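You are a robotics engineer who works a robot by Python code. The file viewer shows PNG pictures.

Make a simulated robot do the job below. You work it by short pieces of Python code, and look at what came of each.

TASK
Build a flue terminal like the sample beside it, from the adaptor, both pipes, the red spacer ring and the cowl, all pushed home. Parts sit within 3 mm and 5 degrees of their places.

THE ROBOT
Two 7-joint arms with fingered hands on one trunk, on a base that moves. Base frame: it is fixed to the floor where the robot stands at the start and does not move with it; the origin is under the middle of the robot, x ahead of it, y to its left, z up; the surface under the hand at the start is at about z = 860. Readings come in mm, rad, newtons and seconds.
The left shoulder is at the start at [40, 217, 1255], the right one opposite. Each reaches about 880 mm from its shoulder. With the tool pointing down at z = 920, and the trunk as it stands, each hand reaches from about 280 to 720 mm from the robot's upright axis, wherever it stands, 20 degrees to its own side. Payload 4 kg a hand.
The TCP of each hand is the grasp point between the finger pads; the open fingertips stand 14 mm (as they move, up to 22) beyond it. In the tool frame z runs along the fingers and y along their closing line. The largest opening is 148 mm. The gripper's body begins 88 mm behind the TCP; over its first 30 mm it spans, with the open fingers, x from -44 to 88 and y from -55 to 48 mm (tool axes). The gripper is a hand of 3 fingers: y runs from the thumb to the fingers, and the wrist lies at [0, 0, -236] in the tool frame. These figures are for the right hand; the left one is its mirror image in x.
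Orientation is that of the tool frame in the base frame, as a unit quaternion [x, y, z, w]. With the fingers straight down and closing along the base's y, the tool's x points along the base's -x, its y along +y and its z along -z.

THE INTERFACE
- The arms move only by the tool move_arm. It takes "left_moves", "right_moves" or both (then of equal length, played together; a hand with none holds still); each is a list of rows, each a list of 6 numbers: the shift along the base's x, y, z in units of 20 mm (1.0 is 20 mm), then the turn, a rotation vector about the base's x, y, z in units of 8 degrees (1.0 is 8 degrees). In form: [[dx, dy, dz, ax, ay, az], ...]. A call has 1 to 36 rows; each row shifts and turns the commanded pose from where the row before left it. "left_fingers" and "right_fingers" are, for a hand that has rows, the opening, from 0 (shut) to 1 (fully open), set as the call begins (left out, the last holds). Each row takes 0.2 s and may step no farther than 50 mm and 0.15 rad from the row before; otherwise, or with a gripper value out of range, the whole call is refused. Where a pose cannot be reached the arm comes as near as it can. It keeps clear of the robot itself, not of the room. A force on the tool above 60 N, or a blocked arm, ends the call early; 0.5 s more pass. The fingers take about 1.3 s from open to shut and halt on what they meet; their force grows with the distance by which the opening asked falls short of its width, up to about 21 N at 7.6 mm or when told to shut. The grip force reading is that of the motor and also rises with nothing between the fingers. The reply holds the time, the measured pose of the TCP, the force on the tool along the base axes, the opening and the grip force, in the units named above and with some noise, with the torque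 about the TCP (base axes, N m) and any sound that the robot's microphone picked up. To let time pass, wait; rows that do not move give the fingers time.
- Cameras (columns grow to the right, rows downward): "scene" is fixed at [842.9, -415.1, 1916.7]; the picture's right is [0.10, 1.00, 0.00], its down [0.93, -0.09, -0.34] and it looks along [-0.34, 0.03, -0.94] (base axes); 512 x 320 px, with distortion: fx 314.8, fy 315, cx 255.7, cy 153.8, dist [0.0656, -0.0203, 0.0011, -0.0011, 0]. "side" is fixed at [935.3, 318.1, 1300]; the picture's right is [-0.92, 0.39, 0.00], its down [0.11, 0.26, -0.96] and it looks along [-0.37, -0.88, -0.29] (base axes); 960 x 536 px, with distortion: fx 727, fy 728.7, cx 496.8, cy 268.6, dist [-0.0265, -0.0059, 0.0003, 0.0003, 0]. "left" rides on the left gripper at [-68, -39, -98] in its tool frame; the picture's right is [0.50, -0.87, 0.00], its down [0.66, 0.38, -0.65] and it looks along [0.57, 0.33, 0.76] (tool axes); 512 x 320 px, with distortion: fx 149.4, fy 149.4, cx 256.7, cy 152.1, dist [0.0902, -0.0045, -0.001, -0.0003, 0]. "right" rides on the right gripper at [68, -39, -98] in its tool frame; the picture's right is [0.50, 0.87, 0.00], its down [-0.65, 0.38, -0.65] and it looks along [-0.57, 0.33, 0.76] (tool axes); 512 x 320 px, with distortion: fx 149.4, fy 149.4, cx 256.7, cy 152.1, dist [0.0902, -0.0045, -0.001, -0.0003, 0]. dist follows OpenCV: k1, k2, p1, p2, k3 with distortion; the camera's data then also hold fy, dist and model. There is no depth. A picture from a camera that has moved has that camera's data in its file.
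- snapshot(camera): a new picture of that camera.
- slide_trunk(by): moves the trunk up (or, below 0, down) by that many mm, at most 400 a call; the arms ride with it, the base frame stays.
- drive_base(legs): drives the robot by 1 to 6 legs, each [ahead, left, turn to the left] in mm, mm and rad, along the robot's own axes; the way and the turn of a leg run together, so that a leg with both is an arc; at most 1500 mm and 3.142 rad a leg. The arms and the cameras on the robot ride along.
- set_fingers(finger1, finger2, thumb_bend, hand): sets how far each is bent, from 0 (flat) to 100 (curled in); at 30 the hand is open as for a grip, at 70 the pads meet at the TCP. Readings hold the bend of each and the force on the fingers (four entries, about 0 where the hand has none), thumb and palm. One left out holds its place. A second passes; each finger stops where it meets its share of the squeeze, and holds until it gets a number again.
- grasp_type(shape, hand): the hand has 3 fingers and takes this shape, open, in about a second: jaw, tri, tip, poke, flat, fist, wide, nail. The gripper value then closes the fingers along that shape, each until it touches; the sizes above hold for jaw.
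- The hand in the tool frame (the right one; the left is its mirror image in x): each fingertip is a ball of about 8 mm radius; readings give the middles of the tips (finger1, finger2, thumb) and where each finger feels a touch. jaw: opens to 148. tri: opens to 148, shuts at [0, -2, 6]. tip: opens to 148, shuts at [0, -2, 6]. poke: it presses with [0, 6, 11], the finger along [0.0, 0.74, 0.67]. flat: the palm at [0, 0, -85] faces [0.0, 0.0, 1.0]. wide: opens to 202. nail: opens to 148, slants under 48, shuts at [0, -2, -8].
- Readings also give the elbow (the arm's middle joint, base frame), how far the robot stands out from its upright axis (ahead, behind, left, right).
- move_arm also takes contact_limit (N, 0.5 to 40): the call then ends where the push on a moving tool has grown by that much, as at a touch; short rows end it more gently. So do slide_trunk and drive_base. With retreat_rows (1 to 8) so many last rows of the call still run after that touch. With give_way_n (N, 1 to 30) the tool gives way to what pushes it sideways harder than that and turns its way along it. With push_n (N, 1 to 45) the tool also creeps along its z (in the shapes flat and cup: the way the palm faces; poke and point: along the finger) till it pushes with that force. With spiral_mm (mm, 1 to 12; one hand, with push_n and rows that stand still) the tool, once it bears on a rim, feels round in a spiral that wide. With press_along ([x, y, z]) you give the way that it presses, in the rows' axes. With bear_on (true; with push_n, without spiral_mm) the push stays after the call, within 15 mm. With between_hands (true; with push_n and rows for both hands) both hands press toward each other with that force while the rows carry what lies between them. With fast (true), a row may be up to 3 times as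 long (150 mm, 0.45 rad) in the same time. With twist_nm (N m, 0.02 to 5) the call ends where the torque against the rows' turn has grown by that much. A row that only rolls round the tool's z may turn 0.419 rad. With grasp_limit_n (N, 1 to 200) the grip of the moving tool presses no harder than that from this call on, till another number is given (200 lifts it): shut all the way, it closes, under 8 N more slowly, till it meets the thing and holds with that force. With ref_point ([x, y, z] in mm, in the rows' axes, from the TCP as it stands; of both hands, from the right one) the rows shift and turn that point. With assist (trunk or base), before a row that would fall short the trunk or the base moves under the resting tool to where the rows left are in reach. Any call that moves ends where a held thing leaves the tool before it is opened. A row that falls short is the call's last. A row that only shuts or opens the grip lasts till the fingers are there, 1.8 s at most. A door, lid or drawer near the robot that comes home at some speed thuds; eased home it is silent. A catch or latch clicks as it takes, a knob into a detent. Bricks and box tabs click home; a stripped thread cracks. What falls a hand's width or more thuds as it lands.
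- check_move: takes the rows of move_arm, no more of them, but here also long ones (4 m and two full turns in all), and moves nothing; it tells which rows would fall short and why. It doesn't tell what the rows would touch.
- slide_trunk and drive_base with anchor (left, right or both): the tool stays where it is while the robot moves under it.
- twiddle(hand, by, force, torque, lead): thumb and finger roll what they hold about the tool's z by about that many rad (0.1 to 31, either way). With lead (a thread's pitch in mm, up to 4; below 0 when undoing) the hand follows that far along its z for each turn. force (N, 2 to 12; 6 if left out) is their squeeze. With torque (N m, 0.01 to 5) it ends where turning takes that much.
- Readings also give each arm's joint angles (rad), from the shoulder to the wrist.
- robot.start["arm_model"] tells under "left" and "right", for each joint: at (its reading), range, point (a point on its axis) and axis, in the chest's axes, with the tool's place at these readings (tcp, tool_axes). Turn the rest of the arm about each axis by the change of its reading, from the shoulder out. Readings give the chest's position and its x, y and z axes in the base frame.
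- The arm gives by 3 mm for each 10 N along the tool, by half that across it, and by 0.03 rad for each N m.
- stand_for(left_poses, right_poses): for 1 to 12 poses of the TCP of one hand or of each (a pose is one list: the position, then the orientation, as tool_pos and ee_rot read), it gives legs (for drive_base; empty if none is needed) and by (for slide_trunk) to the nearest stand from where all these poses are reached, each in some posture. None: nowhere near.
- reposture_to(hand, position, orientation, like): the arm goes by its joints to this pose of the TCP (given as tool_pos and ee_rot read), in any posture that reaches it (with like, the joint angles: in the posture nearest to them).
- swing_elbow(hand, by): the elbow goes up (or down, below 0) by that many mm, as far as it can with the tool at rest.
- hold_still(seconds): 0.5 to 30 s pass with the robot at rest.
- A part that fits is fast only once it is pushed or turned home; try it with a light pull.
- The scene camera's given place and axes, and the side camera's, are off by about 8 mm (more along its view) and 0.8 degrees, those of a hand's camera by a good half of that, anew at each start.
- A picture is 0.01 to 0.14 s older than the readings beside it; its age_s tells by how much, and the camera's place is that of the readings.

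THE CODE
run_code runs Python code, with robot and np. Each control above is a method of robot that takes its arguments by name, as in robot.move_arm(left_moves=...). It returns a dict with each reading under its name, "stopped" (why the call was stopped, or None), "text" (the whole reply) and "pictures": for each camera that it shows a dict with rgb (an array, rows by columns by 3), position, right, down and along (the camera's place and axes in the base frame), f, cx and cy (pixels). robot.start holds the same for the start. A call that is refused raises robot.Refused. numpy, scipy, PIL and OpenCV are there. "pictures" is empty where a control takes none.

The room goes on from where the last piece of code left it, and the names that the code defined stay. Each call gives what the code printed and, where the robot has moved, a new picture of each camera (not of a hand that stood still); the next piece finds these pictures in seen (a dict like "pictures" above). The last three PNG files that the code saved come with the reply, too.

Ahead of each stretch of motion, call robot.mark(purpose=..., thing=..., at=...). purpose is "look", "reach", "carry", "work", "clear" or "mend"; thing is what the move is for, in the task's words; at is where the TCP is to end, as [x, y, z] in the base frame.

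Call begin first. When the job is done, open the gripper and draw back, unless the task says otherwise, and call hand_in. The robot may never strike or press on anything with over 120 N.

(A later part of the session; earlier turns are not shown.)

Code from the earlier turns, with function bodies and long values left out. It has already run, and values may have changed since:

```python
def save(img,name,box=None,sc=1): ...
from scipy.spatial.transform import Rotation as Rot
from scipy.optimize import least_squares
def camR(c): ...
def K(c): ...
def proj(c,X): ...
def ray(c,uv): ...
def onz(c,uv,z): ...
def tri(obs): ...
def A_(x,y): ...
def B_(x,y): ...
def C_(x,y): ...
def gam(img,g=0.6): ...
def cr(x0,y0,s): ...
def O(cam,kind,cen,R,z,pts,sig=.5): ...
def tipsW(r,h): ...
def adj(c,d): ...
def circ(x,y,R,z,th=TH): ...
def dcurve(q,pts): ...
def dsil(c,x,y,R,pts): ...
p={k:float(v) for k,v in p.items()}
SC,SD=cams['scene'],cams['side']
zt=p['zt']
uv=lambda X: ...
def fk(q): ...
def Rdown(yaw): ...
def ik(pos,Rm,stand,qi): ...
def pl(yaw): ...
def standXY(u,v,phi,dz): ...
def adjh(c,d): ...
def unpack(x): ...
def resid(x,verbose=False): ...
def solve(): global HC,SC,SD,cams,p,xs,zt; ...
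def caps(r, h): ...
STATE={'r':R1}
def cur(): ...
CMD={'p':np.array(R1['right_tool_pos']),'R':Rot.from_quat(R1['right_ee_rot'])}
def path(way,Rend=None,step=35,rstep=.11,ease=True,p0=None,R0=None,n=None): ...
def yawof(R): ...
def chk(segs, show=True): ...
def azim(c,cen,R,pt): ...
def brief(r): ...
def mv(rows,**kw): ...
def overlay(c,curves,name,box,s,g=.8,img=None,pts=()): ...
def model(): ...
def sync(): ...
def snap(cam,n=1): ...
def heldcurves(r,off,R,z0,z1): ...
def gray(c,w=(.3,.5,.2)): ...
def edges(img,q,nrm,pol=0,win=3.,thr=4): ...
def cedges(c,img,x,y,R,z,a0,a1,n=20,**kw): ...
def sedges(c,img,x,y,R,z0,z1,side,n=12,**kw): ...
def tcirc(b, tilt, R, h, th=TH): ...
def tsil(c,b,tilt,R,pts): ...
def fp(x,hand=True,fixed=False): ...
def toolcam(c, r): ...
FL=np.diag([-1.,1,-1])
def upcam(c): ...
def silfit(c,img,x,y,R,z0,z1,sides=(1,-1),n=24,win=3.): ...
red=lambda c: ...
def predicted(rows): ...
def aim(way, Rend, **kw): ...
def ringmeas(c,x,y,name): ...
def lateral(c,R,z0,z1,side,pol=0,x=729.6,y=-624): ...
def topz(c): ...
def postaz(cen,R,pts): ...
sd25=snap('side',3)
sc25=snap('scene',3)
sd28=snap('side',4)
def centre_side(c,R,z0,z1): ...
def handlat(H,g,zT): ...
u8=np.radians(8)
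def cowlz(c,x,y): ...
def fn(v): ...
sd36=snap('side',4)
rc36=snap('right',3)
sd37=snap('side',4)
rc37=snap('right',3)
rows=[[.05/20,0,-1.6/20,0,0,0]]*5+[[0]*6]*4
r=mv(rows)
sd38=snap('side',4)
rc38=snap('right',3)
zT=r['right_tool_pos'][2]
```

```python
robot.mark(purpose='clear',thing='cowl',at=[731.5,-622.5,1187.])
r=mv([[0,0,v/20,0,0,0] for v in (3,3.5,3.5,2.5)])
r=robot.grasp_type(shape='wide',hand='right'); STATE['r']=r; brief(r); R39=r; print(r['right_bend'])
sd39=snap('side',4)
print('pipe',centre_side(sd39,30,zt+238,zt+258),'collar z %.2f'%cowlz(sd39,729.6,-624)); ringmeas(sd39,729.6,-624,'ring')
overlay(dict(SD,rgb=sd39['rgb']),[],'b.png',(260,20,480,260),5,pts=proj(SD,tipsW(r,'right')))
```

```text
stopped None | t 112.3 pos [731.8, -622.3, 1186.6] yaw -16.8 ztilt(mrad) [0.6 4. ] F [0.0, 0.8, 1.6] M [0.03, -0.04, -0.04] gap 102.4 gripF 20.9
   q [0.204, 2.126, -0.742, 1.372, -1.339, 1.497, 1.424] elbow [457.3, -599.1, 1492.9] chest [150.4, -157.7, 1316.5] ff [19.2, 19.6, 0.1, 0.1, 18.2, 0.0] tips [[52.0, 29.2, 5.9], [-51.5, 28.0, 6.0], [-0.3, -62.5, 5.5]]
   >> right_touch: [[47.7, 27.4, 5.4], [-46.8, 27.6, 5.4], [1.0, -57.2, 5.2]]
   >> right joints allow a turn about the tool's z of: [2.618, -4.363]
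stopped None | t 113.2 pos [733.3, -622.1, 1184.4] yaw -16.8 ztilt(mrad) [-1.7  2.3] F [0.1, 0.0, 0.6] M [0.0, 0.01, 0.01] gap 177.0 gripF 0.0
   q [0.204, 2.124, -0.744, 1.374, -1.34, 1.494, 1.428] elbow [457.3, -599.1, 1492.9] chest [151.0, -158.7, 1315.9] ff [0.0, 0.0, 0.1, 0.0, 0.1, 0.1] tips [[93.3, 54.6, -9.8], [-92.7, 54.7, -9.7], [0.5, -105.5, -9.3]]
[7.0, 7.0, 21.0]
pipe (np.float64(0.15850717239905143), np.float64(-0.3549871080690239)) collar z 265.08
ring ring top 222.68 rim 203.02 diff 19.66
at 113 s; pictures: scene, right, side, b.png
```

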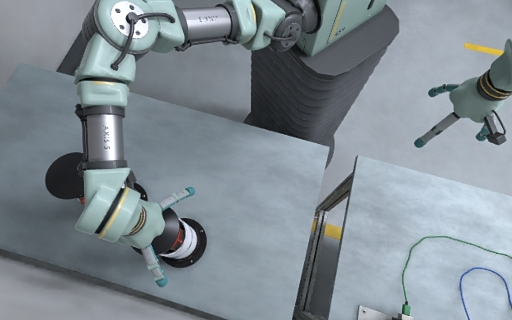

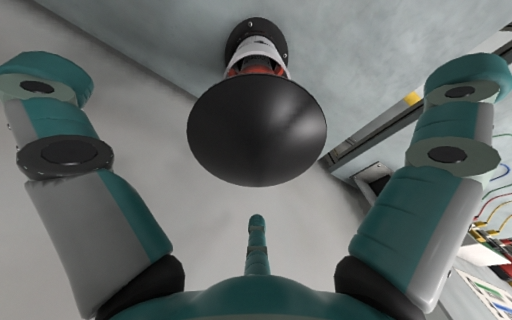

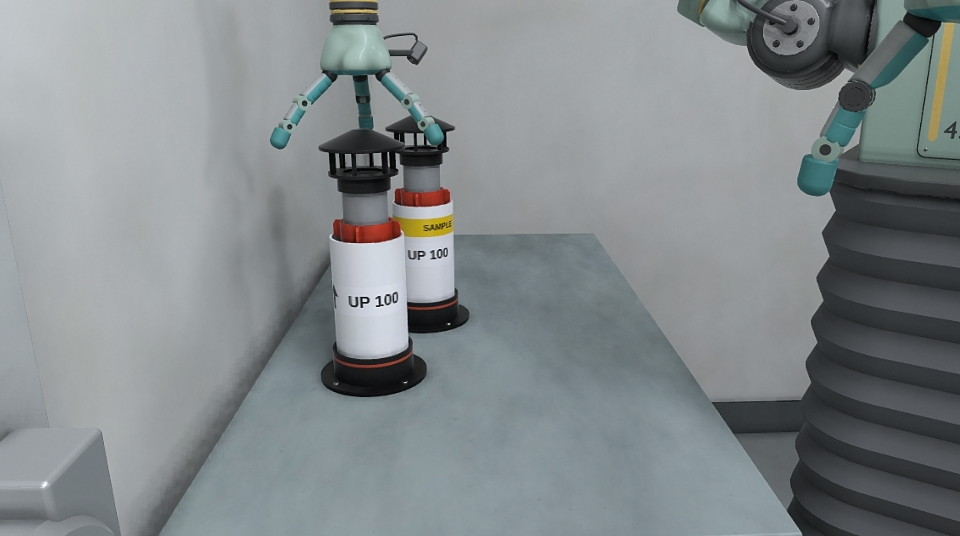

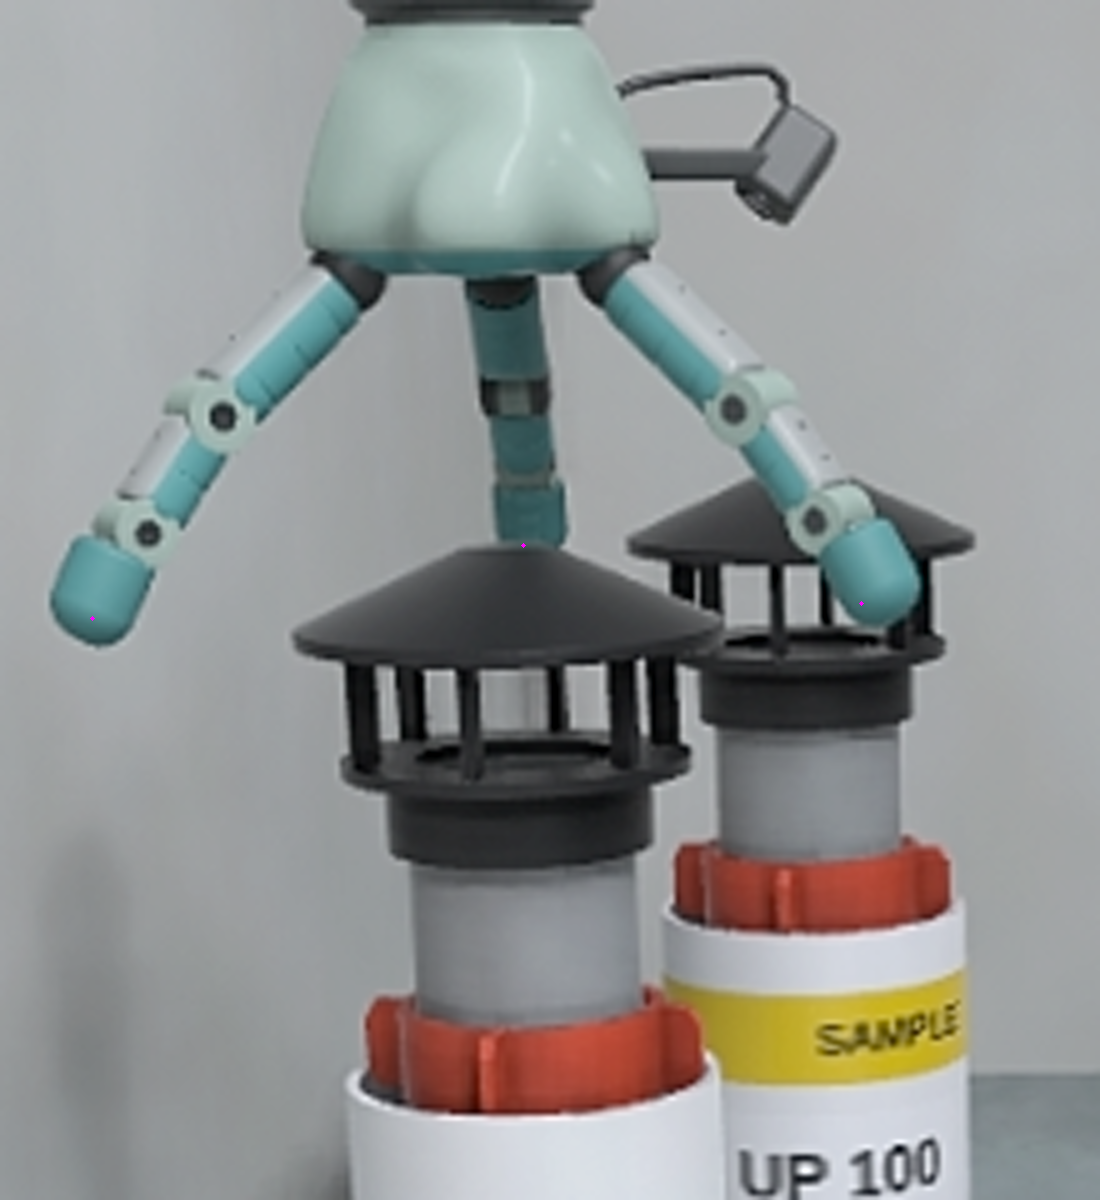

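```python
CMD['p']=np.array([732.2,-622.2,1186.]); CMD['R']=Rdown(-16.8)
tip2=np.array([-92.7,54.7,-9.7]); Rt=Rdown(-30.5); off=Rt.apply(tip2); print(off)
AXc=np.array([730.7,-623.]); tg=np.r_[AXc+[-43,0],zt+239.5]-off; print(tg)
way=[[716,-622,1212],[660,-622,1221],[600,-622.5,1217],[552,-623,1192],[544,-623,1150],[561,-623,1113],tg]
rows=aim(way,Rt,step=26); print(len(rows))
# clearance of the fingertip ball from the build along the path
pos=CMD['p'].copy(); Rm=CMD['R']
prof=np.array([[0,345],[10,345],[56,322],[56,319],[46,288],[46,285],[35,285],[35,265],[30,265],[30,223],[46,223],[50,203]])
for row in rows:
    pos=pos+np.array(row[:3])*20; Rm=Rot.from_rotvec(np.array(row[3:])*u8)*Rm; t=pos+Rm.apply(tip2); rz=np.array([np.linalg.norm(t[:2]-AXc),t[2]-zt])
    print(rz.round(),'%.0f'%abs(dcurve(prof,[rz])[0]),end=' | ')
```

```text
[107.64   0.08   9.7 ]
[ 580.06 -623.08 1090.36]
offset [-0.72 -0.86  1.7 ] every row is in reach
15
[105. 347.] 54 | [ 92. 362.] 54 | [ 70. 367.] 47 | [ 48. 370.] 39 | [ 28. 370.] 30 | [ 17. 368.] 24 | [ 30. 366.] 27 | [ 50. 359.] 30 | [ 68. 346.] 27 | [ 77. 325.] 21 | [ 79. 301.] 28 | [ 73. 279.] 27 | [ 60. 259.] 26 | [ 49. 245.] 19 | [ 43. 240.] 13 |
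at 113 s; pictures: scene, side
```

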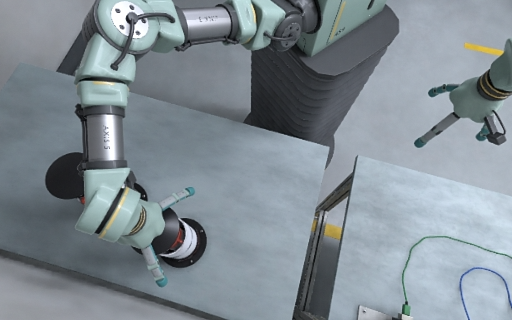

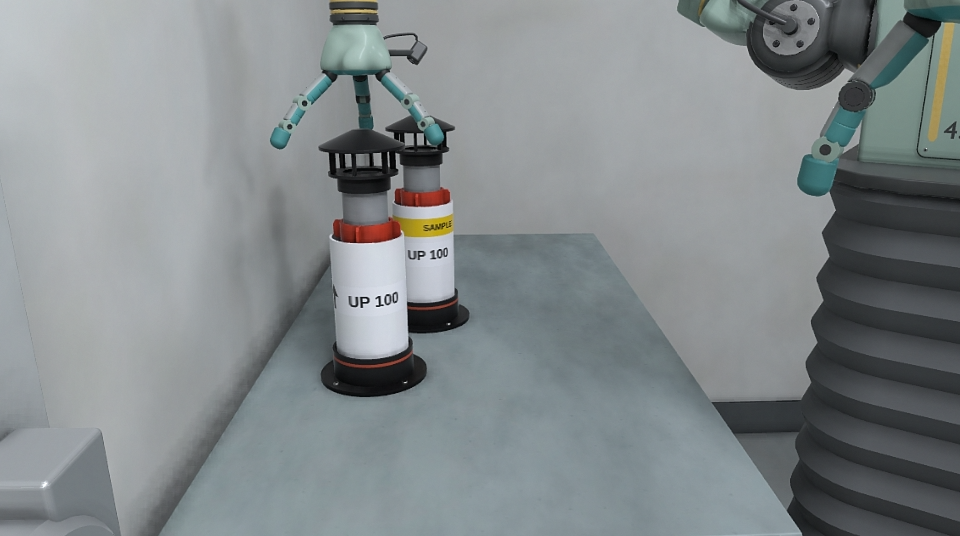

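```python
tg=np.r_[AXc+[-45,0],zt+240]-off
way=[[716,-622,1213],[660,-622,1224],[598,-622.5,1221],[546,-623,1195],[537,-623,1150],[557,-623,1112],tg]
rows=path(way,Rt,step=25); print(robot.check_move(right_moves=rows)['text'])
robot.mark(purpose='mend',thing='red spacer ring on the grey inner pipe',at=[float(tg[0]+5),float(tg[1]),float(tg[2]-10)])
r=mv(rows); R40=r
sd40=snap('side',4); rc40=snap('right',4); T=tipsW(r,'right'); print(T[1],T[1][:2]-AXc,T[1][2]-zt)
overlay(dict(SD,rgb=sd40['rgb']),[],'b.png',(320,120,480,270),7,pts=proj(SD,T))
overlay(upcam(rc40),[],'a.png',(170,110,350,270),7,pts=proj(upcam(rc40),np.array(r['right_fingertips'])@FL))
```

```text
every row is in reach
right fingertips at the last pose, as now bent (base frame): [[525.0, -527.0, 1100.0], [687.0, -624.0, 1100.0], [524.0, -715.0, 1102.0]]
stopped None | t 117.1 pos [578.2, -621.2, 1090.5] yaw -30.5 ztilt(mrad) [2.6 9.6] F [0.4, -0.7, 0.1] M [-0.01, 0.01, -0.01] gap 200.9 gripF 0.0
   q [0.679, 2.283, -1.353, 1.97, -1.47, 1.072, 2.0] elbow [344.0, -637.6, 1489.6] chest [150.1, -158.1, 1313.7] ff [0.0, 0.1, 0.0, 0.0, 0.1, 0.1] tips [[95.7, 55.5, -11.8], [-93.7, 54.2, -10.9], [0.0, -108.9, -14.1]]
   >> right joints allow a turn about the tool's z of: [1.047, -4.887]
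[ 686.41 -622.14 1101.68] [-44.29   0.86] 241.11115256962694
at 117 s; pictures: scene, right, side, b.png, a.png
```

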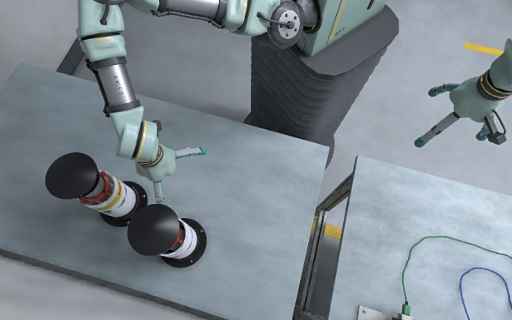

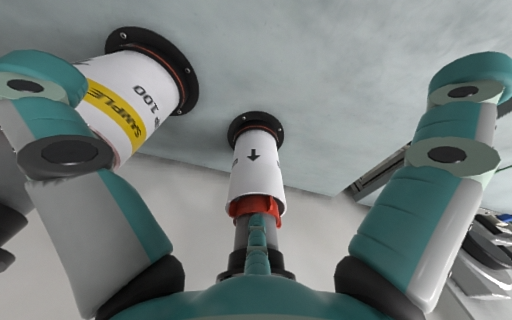

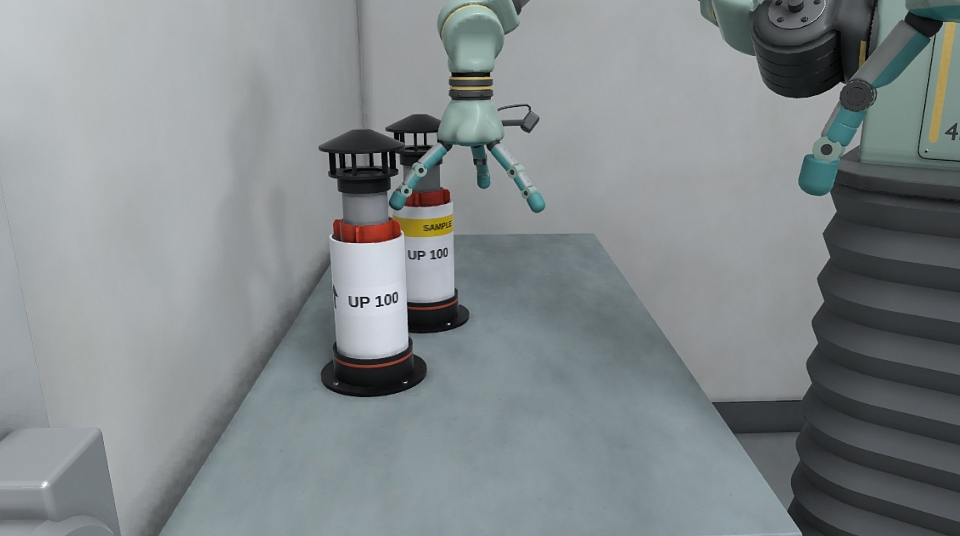

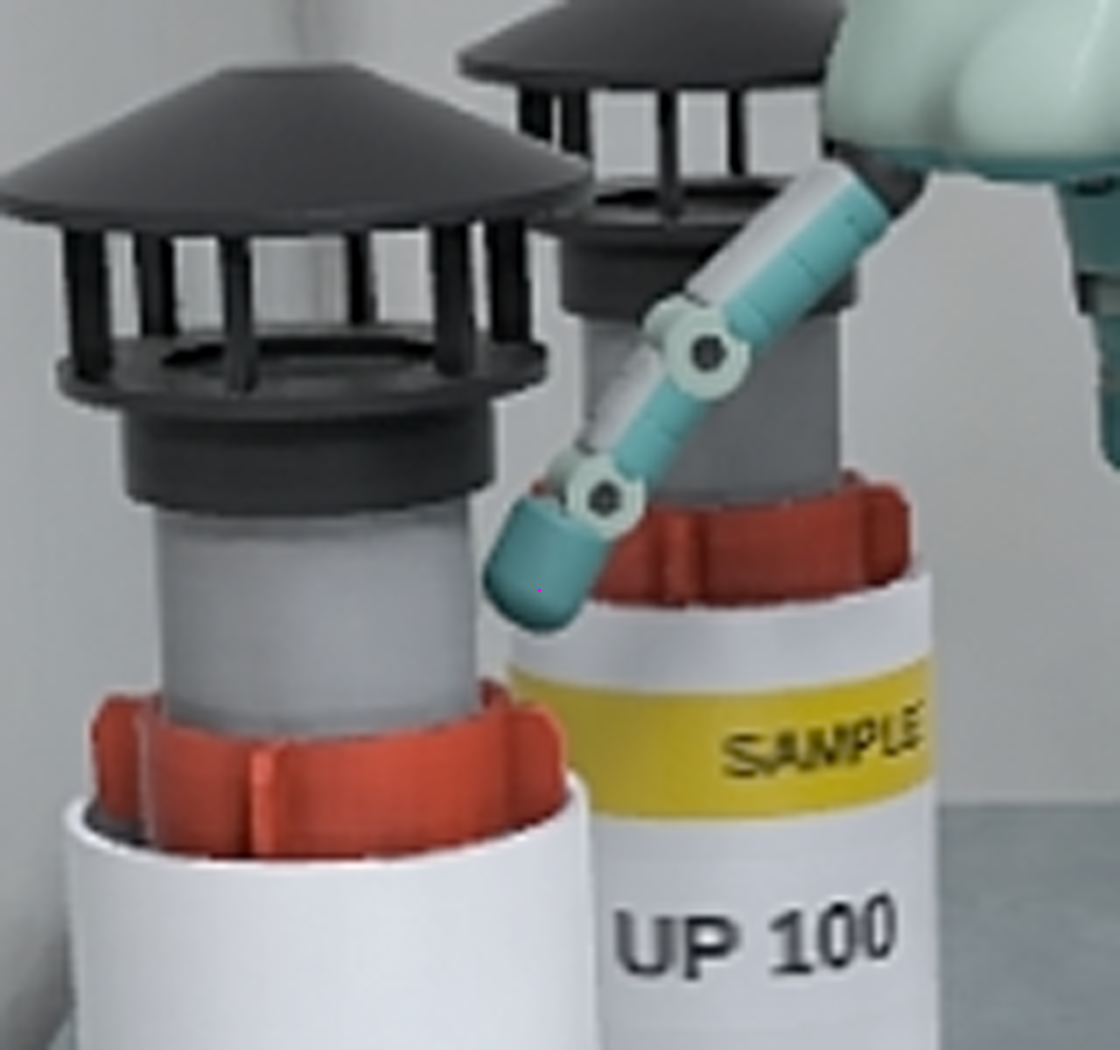

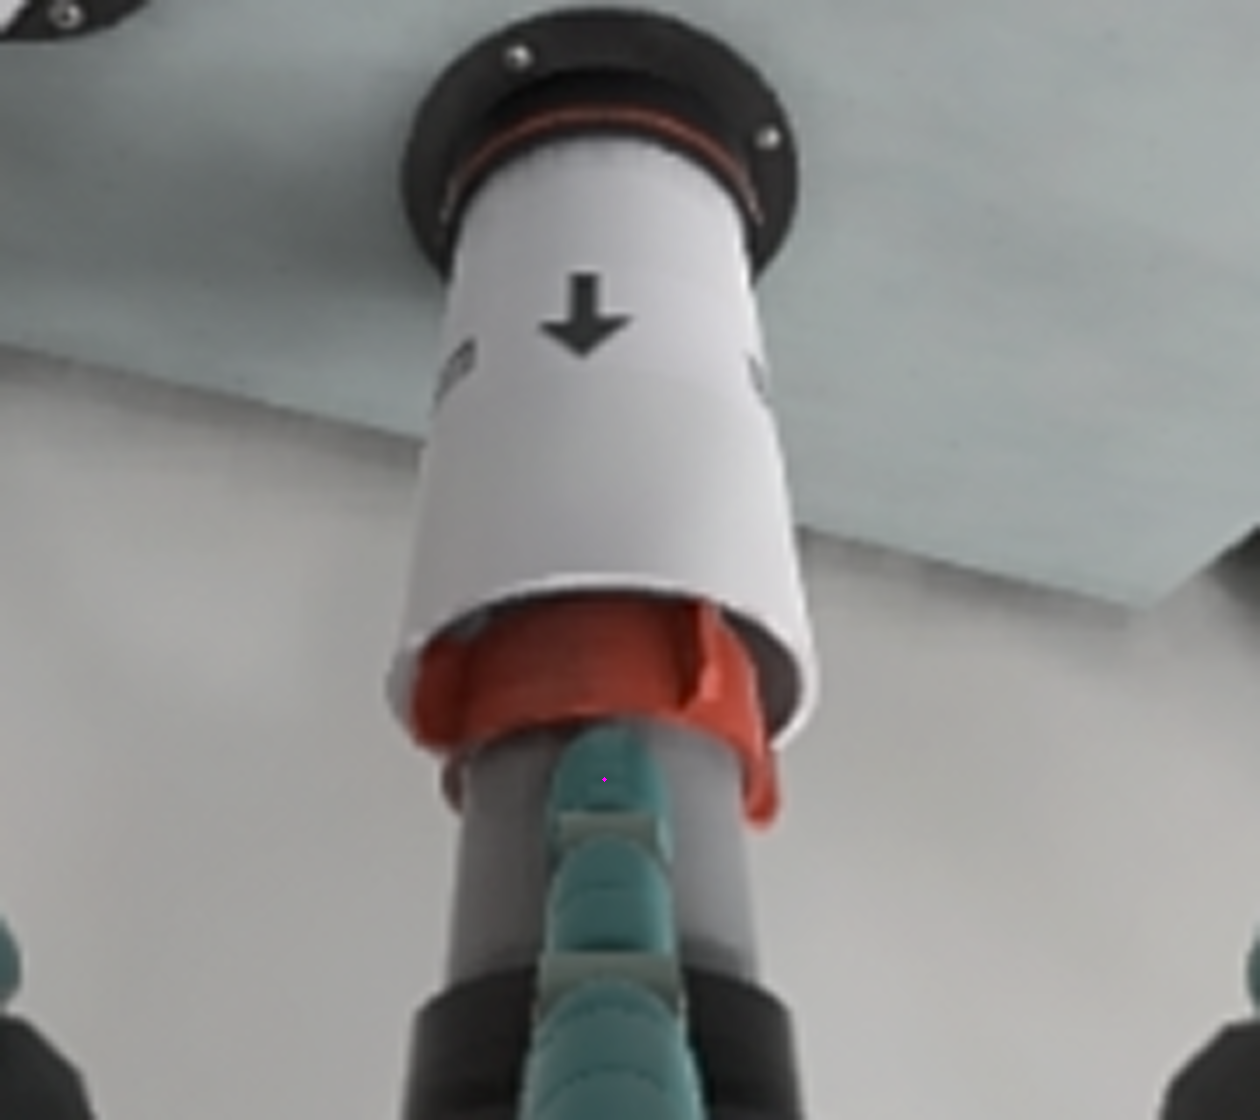

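```python
rows=[[2.1/20,-.3/20,-3.5/20,0,0,0]]*2+[[0,0,-1.5/20,0,0,0]]*6+[[0]*6]*3
r=mv(rows,contact_limit=6); R41=r
sd41=snap('side',4); T=tipsW(r,'right'); print(T[1][:2]-AXc,T[1][2]-zt)
print('pipe L',lateral(sd41,30,zt+238,zt+258,-1),lateral(sd39,30,zt+238,zt+258,-1),'collar',centre_side(sd41,34.8,zt+269,zt+280),centre_side(sd39,34.8,zt+269,zt+280)); ringmeas(sd41,729.6,-624,'ring')
overlay(dict(SD,rgb=sd41['rgb']),[],'b.png',(320,150,440,260),9,pts=proj(SD,T))
```

```text
stopped None | t 120.0 pos [582.2, -623.7, 1072.9] yaw -30.5 ztilt(mrad) [8.4 8.1] F [-3.1, 0.0, 1.5] M [0.03, -0.14, 0.04] gap 202.0 gripF 0.0
   q [0.684, 2.248, -1.389, 1.957, -1.485, 1.026, 2.026] elbow [353.9, -643.5, 1479.4] chest [149.7, -158.0, 1313.7] ff [0.0, 2.6, 0.1, 0.1, 0.0, 0.1] tips [[95.7, 55.5, -11.8], [-94.7, 54.7, -11.0], [0.0, -108.9, -14.1]]
   >> right_mean force: [-2.04, -0.04, 1.65]
   >> right_touch: [-, [-101.7, 59.1, -9.9], -]
   >> right joints allow a turn about the tool's z of: [3.142, -4.887]
[-39.24  -1.71] 224.2474993297683
pipe L -2.4409873818377523 0.5134942804680753 collar (np.float64(-2.714859552446954), np.float64(-0.15926347738855418)) (np.float64(0.25719426395163314), np.float64(-0.12637246736771454))
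ring ring top 223.41 rim 203.20 diff 20.21
at 120 s; pictures: scene, right, side, b.png
```

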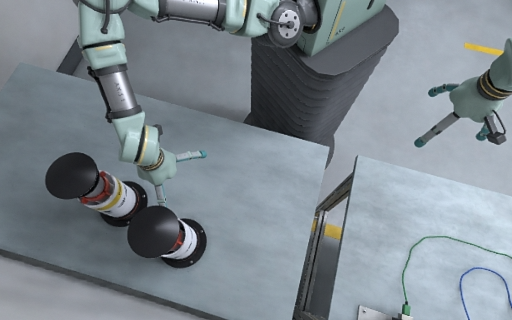

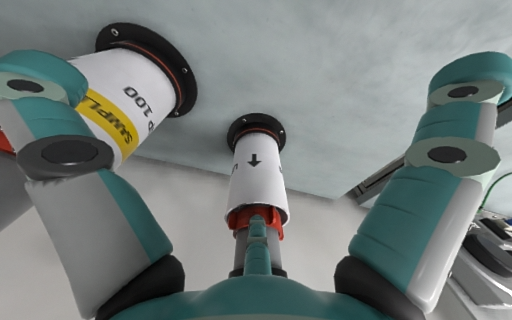

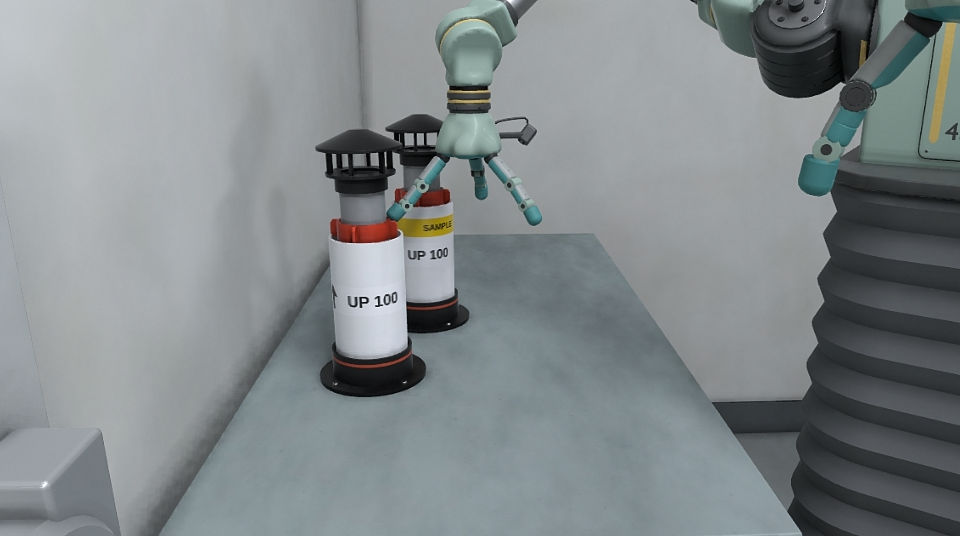

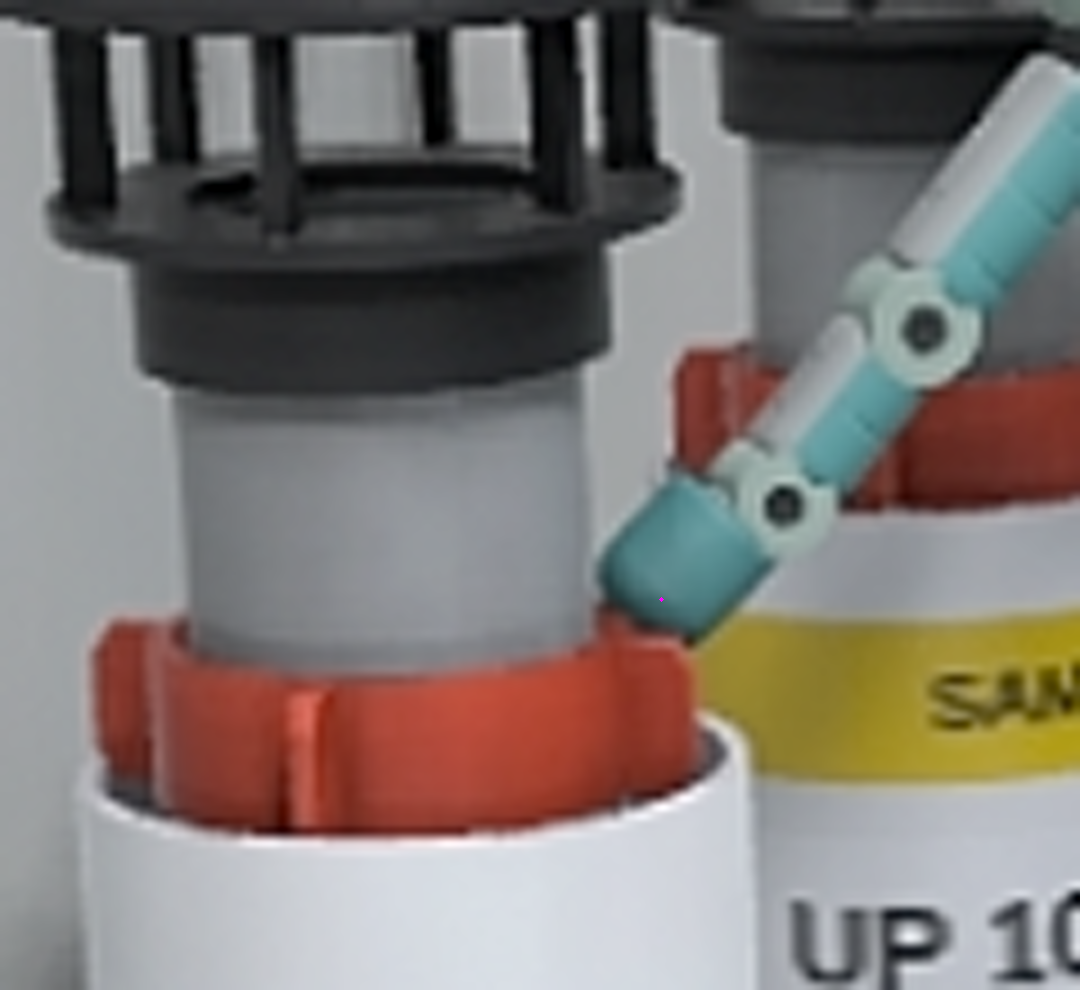

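```python
robot.mark(purpose='mend',thing='red spacer ring on the grey inner pipe',at=[587.,-603.5,1080.])
rows=[[-1.5/20,0,3/20,0,0,0],[-1.5/20,3/20,6/20,0,0,0],[1/20,8/20,3/20,0,0,0],[2.5/20,7/20,1/20,0,0,0],[1.5/20,3/20,0,0,0,0]]
r=mv(rows); R42=r
sd42=snap('side',4); rc42=snap('right',4); T=tipsW(r,'right'); print(T[1][:2]-AXc,T[1][2]-zt)
print('pipe L',lateral(sd42,30,zt+238,zt+258,-1),lateral(sd39,30,zt+238,zt+258,-1),'collar',centre_side(sd42,34.8,zt+269,zt+280),centre_side(sd39,34.8,zt+269,zt+280)); ringmeas(sd42,729.6,-624,'ring')
for c in (sd39,sd41,sd42): print('outer',centre_side(c,50,zt+160,zt+195),centre_side(c,50,zt+55,zt+90))
overlay(dict(SD,rgb=sd42['rgb']),[],'b.png',(320,150,440,260),9,pts=proj(SD,T))
overlay(upcam(rc42),[],'a.png',(200,180,300,260),12,pts=proj(upcam(rc42),np.array(r['right_fingertips'])@FL))
```

```text
stopped None | t 121.5 pos [586.0, -602.2, 1085.8] yaw -30.5 ztilt(mrad) [1.6 5.8] F [-0.7, -0.1, 0.1] M [0.01, 0.01, 0.0] gap 202.0 gripF 0.0
   q [0.648, 2.26, -1.314, 2.011, -1.496, 1.052, 2.091] elbow [353.7, -636.4, 1491.2] chest [150.6, -158.1, 1313.7] ff [0.0, 0.0, 0.0, 0.1, 0.1, 0.0] tips [[95.7, 55.5, -11.8], [-92.0, 52.6, -7.8], [0.0, -108.9, -14.1]]
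   >> right joints allow a turn about the tool's z of: [0.873, -5.061]
[-38.75  19.4 ] 233.19438764090728
pipe L -1.5408643625653768 0.5134942804680753 collar (np.float64(-1.8134493965237604), np.float64(-0.27886237855848384)) (np.float64(0.25719426395163314), np.float64(-0.12637246736771454))
ring ring top 224.20 rim 203.29 diff 20.91
outer (np.float64(-0.002108198910045933), np.float64(-0.13007099227596305)) (np.float64(0.19583208442045022), np.float64(0.06798164432984069))
outer (np.float64(-1.0426349816393095), np.float64(-0.1466631037759375)) (np.float64(-0.8107736407954125), np.float64(0.019873165068547305))
outer (np.float64(-2.1134669124114147), np.float64(-0.0667120427609158)) (np.float64(-1.9131130969370358), np.float64(0.06703110898531905))
at 124 s; pictures: scene, right, side, b.png, a.png
```

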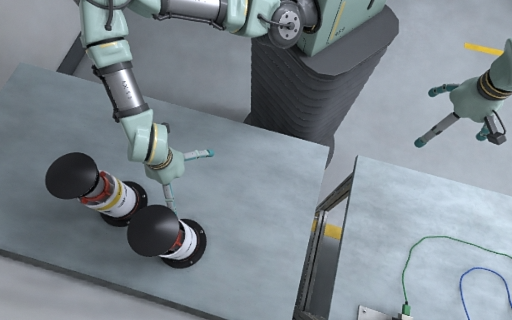

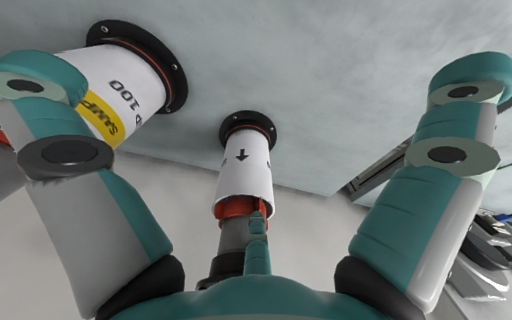

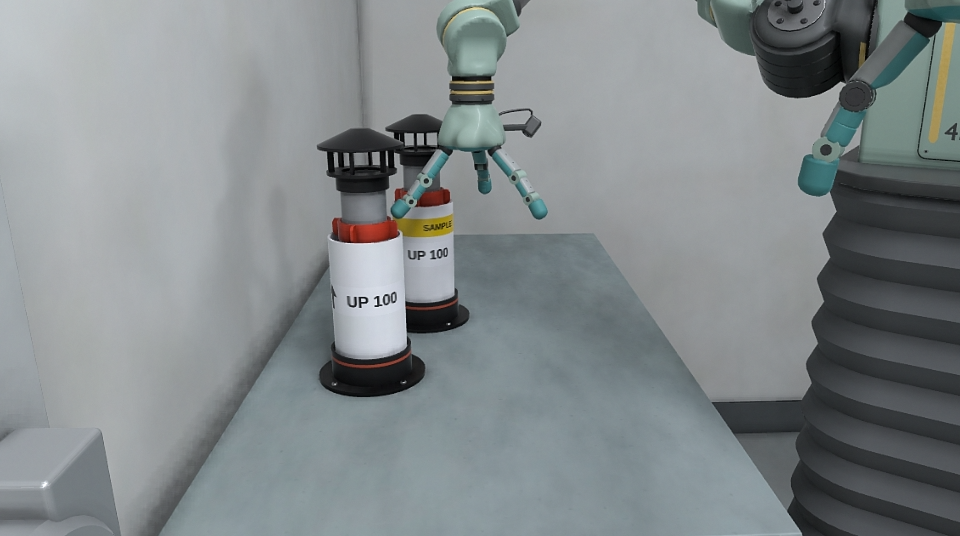

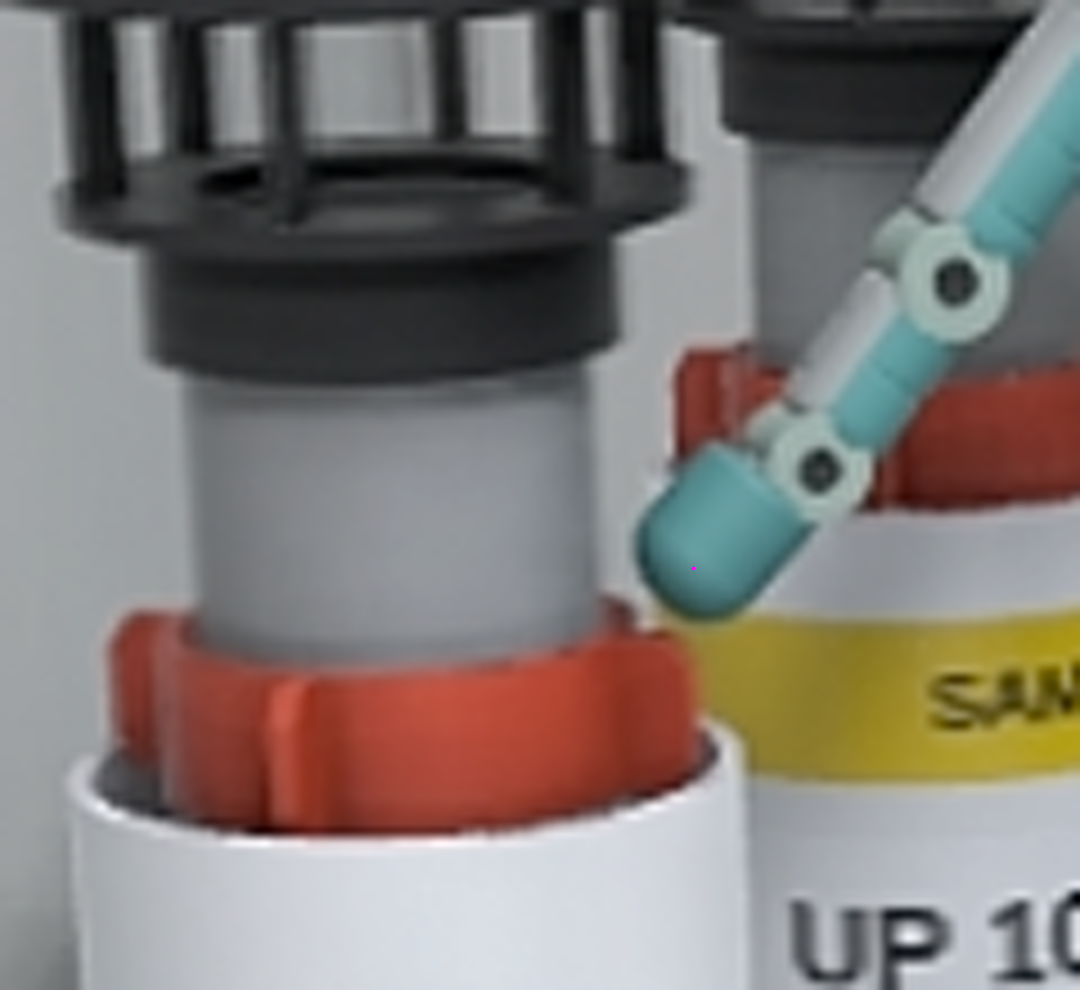

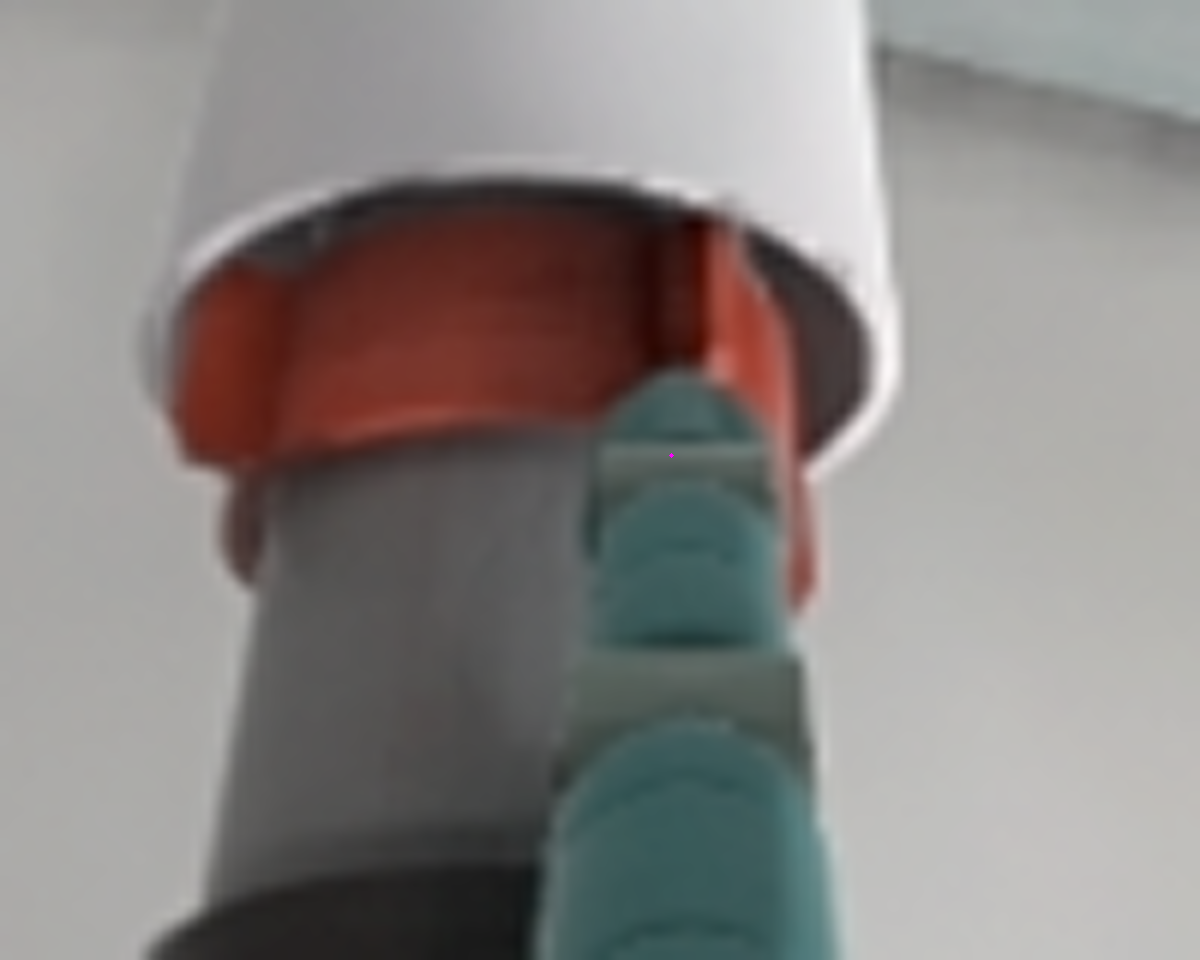

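```python
sd43=snap('side',4); rc43=snap('right',4); sc43=snap('scene',4)
def locate(sd,sc,x0,y0):
    E=cedges(SD,gray(sd),x0,y0,p['Rf'],zt,-5,165,30,pol=1); Ec=cedges(SC,gray(sc),x0,y0,p['Rf'],zt+2,-20,150,30,pol=1,win=2)
    f=least_squares(lambda x:np.r_[dcurve(proj(SD,circ(x[0],x[1],p['Rf'],zt)),E),dcurve(proj(SC,circ(x[0],x[1],p['Rf'],zt+2)),Ec)],[x0,y0],loss='soft_l1',f_scale=.3); return f.x
b0=locate(sd25,sc25,729.6,-624); b1=locate(sd43,sc43,731.5,-624); print(b0,b1,b1-b0); SH=b1-b0
def cs(c,R,z0,z1,sh):
    a=lateral(c,R,z0,z1,1,x=729.6+sh[0],y=-624+sh[1]); b=lateral(c,R,z0,z1,-1,x=729.6+sh[0],y=-624+sh[1]); return round((a+b)/2,2)
print('outer',cs(sd43,50,zt+160,zt+195,SH),'pipe',cs(sd43,30,zt+245,zt+260,SH),'collar',cs(sd43,34.8,zt+269,zt+280,SH),'collar z %.2f'%cowlz(sd43,729.6+SH[0],-624+SH[1])); ringmeas(sd43,729.6+SH[0],-624+SH[1],'ring')
overlay(dict(SD,rgb=sd43['rgb']),[],'b.png',(320,150,440,260),9,pts=proj(SD,T))
overlay(upcam(rc43),[],'a.png',(200,180,300,260),12,pts=proj(upcam(rc42),np.array(R42['right_fingertips'])@FL))
print(robot.snapshot(camera='side')['text'])
```

```text
[ 729.94 -623.14] [ 732.05 -623.82] [ 2.11 -0.68]
outer 0.03 pipe 0.32 collar 0.32 collar z 266.31
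ring ring top 223.89 rim 203.11 diff 20.77
taken
at 124 s; pictures: b.png, a.png
```

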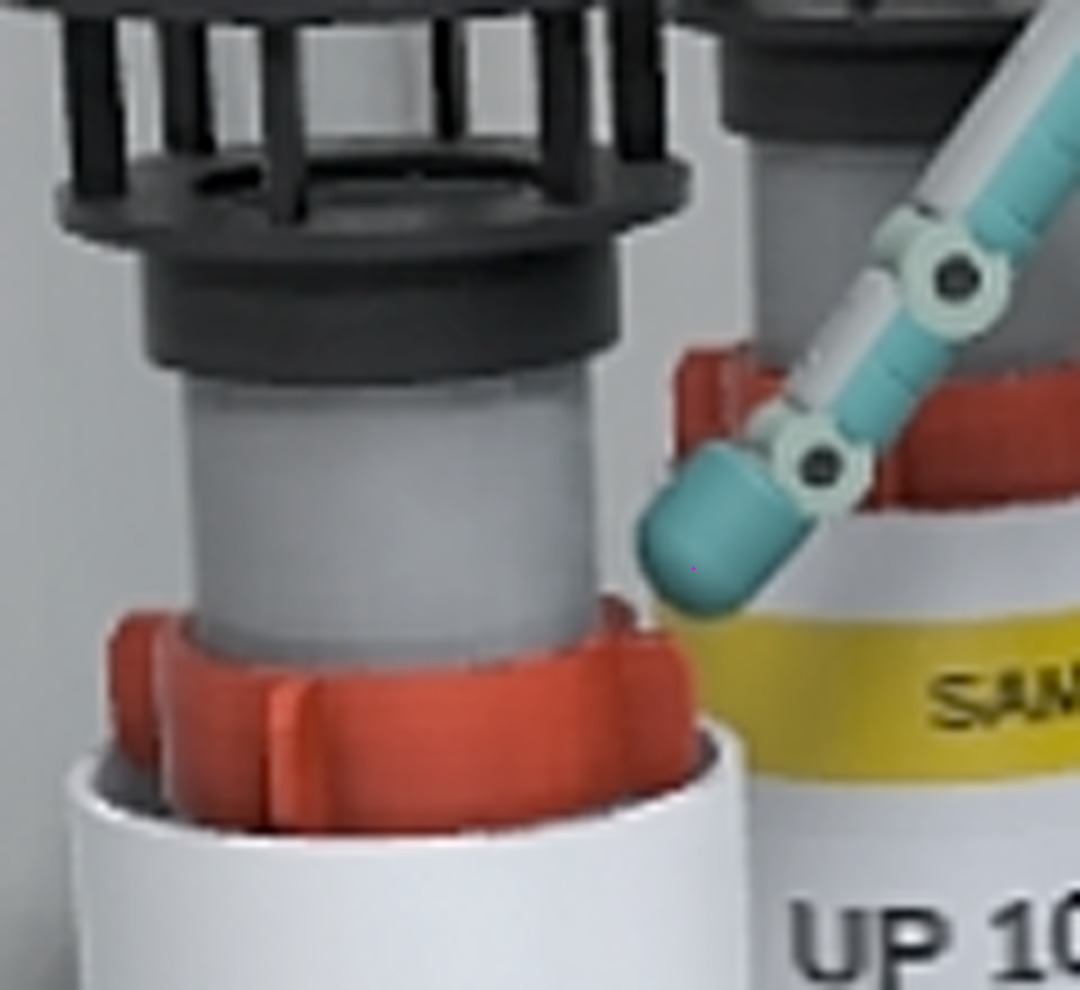

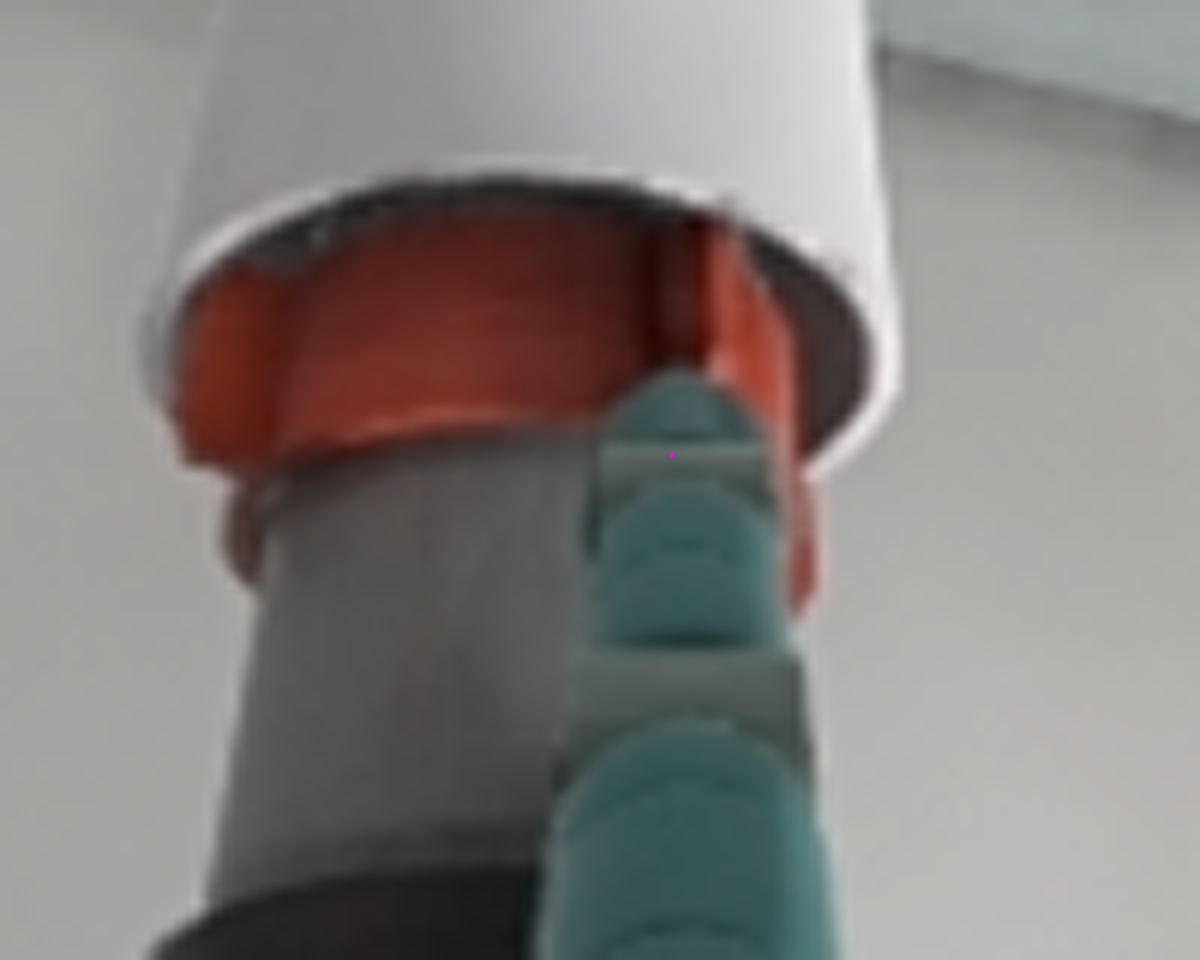

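```python
def hatpos(sc,sd,x0,y0):
    Ec=cedges(SC,gray(sc),x0,y0,56,zt+321,-140,20,26,pol=1,win=2.5)
    w=SD['position'][:2]-[x0,y0]; a=np.degrees(np.arctan2(w[1],w[0]))
    Es=cedges(SD,gray(sd),x0,y0,56,zt+319,a-85,a-60,6,pol=1,win=2.5)
    f=least_squares(lambda x:np.r_[dcurve(proj(SC,circ(x[0],x[1],56,zt+321)),Ec)],[x0,y0],loss='soft_l1',f_scale=.3); return f.x,Ec
hp_,Ec=hatpos(sc43,sd43,732,-624); print('hat',hp_,'base',b1,hp_-b1)
hp0,_=hatpos(sc40:=dict(seen['scene']),sd43,732,-624)
H=upcam(rc43); g=gray(rc43); Rm=Rot.from_quat(R42['right_ee_rot']); P42=np.array(R42['right_tool_pos'])
cu=FL@Rm.inv().apply(np.r_[732.8,-623.7,zt]-P42); print('axis in hand frame (expected)',cu)
a=silfit(H,g,cu[0],cu[1],50,cu[2]+50,cu[2]+190,win=3); print('outer',a[:3])
E=sedges(H,g,cu[0],cu[1],30,cu[2]+232,cu[2]+262,-1,n=12,win=3); E2=sedges(H,g,cu[0],cu[1],30,cu[2]+232,cu[2]+262,1,n=12,win=3)
print('inner edge resid',dsil(H,cu[0],cu[1],30,E),dsil(H,cu[0],cu[1],30,E2))
overlay(H,[circ(cu[0],cu[1],50,cu[2]+203),circ(cu[0],cu[1],35.6,cu[2]+224),circ(cu[0],cu[1],34.8,cu[2]+266)],'a.png',(190,100,310,300),7,pts=np.r_[a[3],E,E2])
overlay(dict(SC,rgb=sc43['rgb']),[circ(*hp_,56,zt+321),circ(*b1,p['Rf'],zt+2)],'c.png',(115,190,225,280),10,pts=Ec)
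```

```text
hat [ 731.46 -625.56] base [ 732.05 -623.82] [-0.6  -1.75]
axis in hand frame (expected) [ 137.76   54.65 -225.34]
outer (array([-0.03, 11.77, 49.65]), array([-0.41,  0.91]), np.float64(0.591286936455254))
inner edge resid [1.31 1.99 1.98 1.82 1.89 1.87 1.86 1.76] [-0.84 -1.33 -1.49 -1.4  -1.47 -1.54 -1.36 -1.59 -1.42 -1.56 -1.4  -1.46]
at 124 s; pictures: a.png, c.png
```

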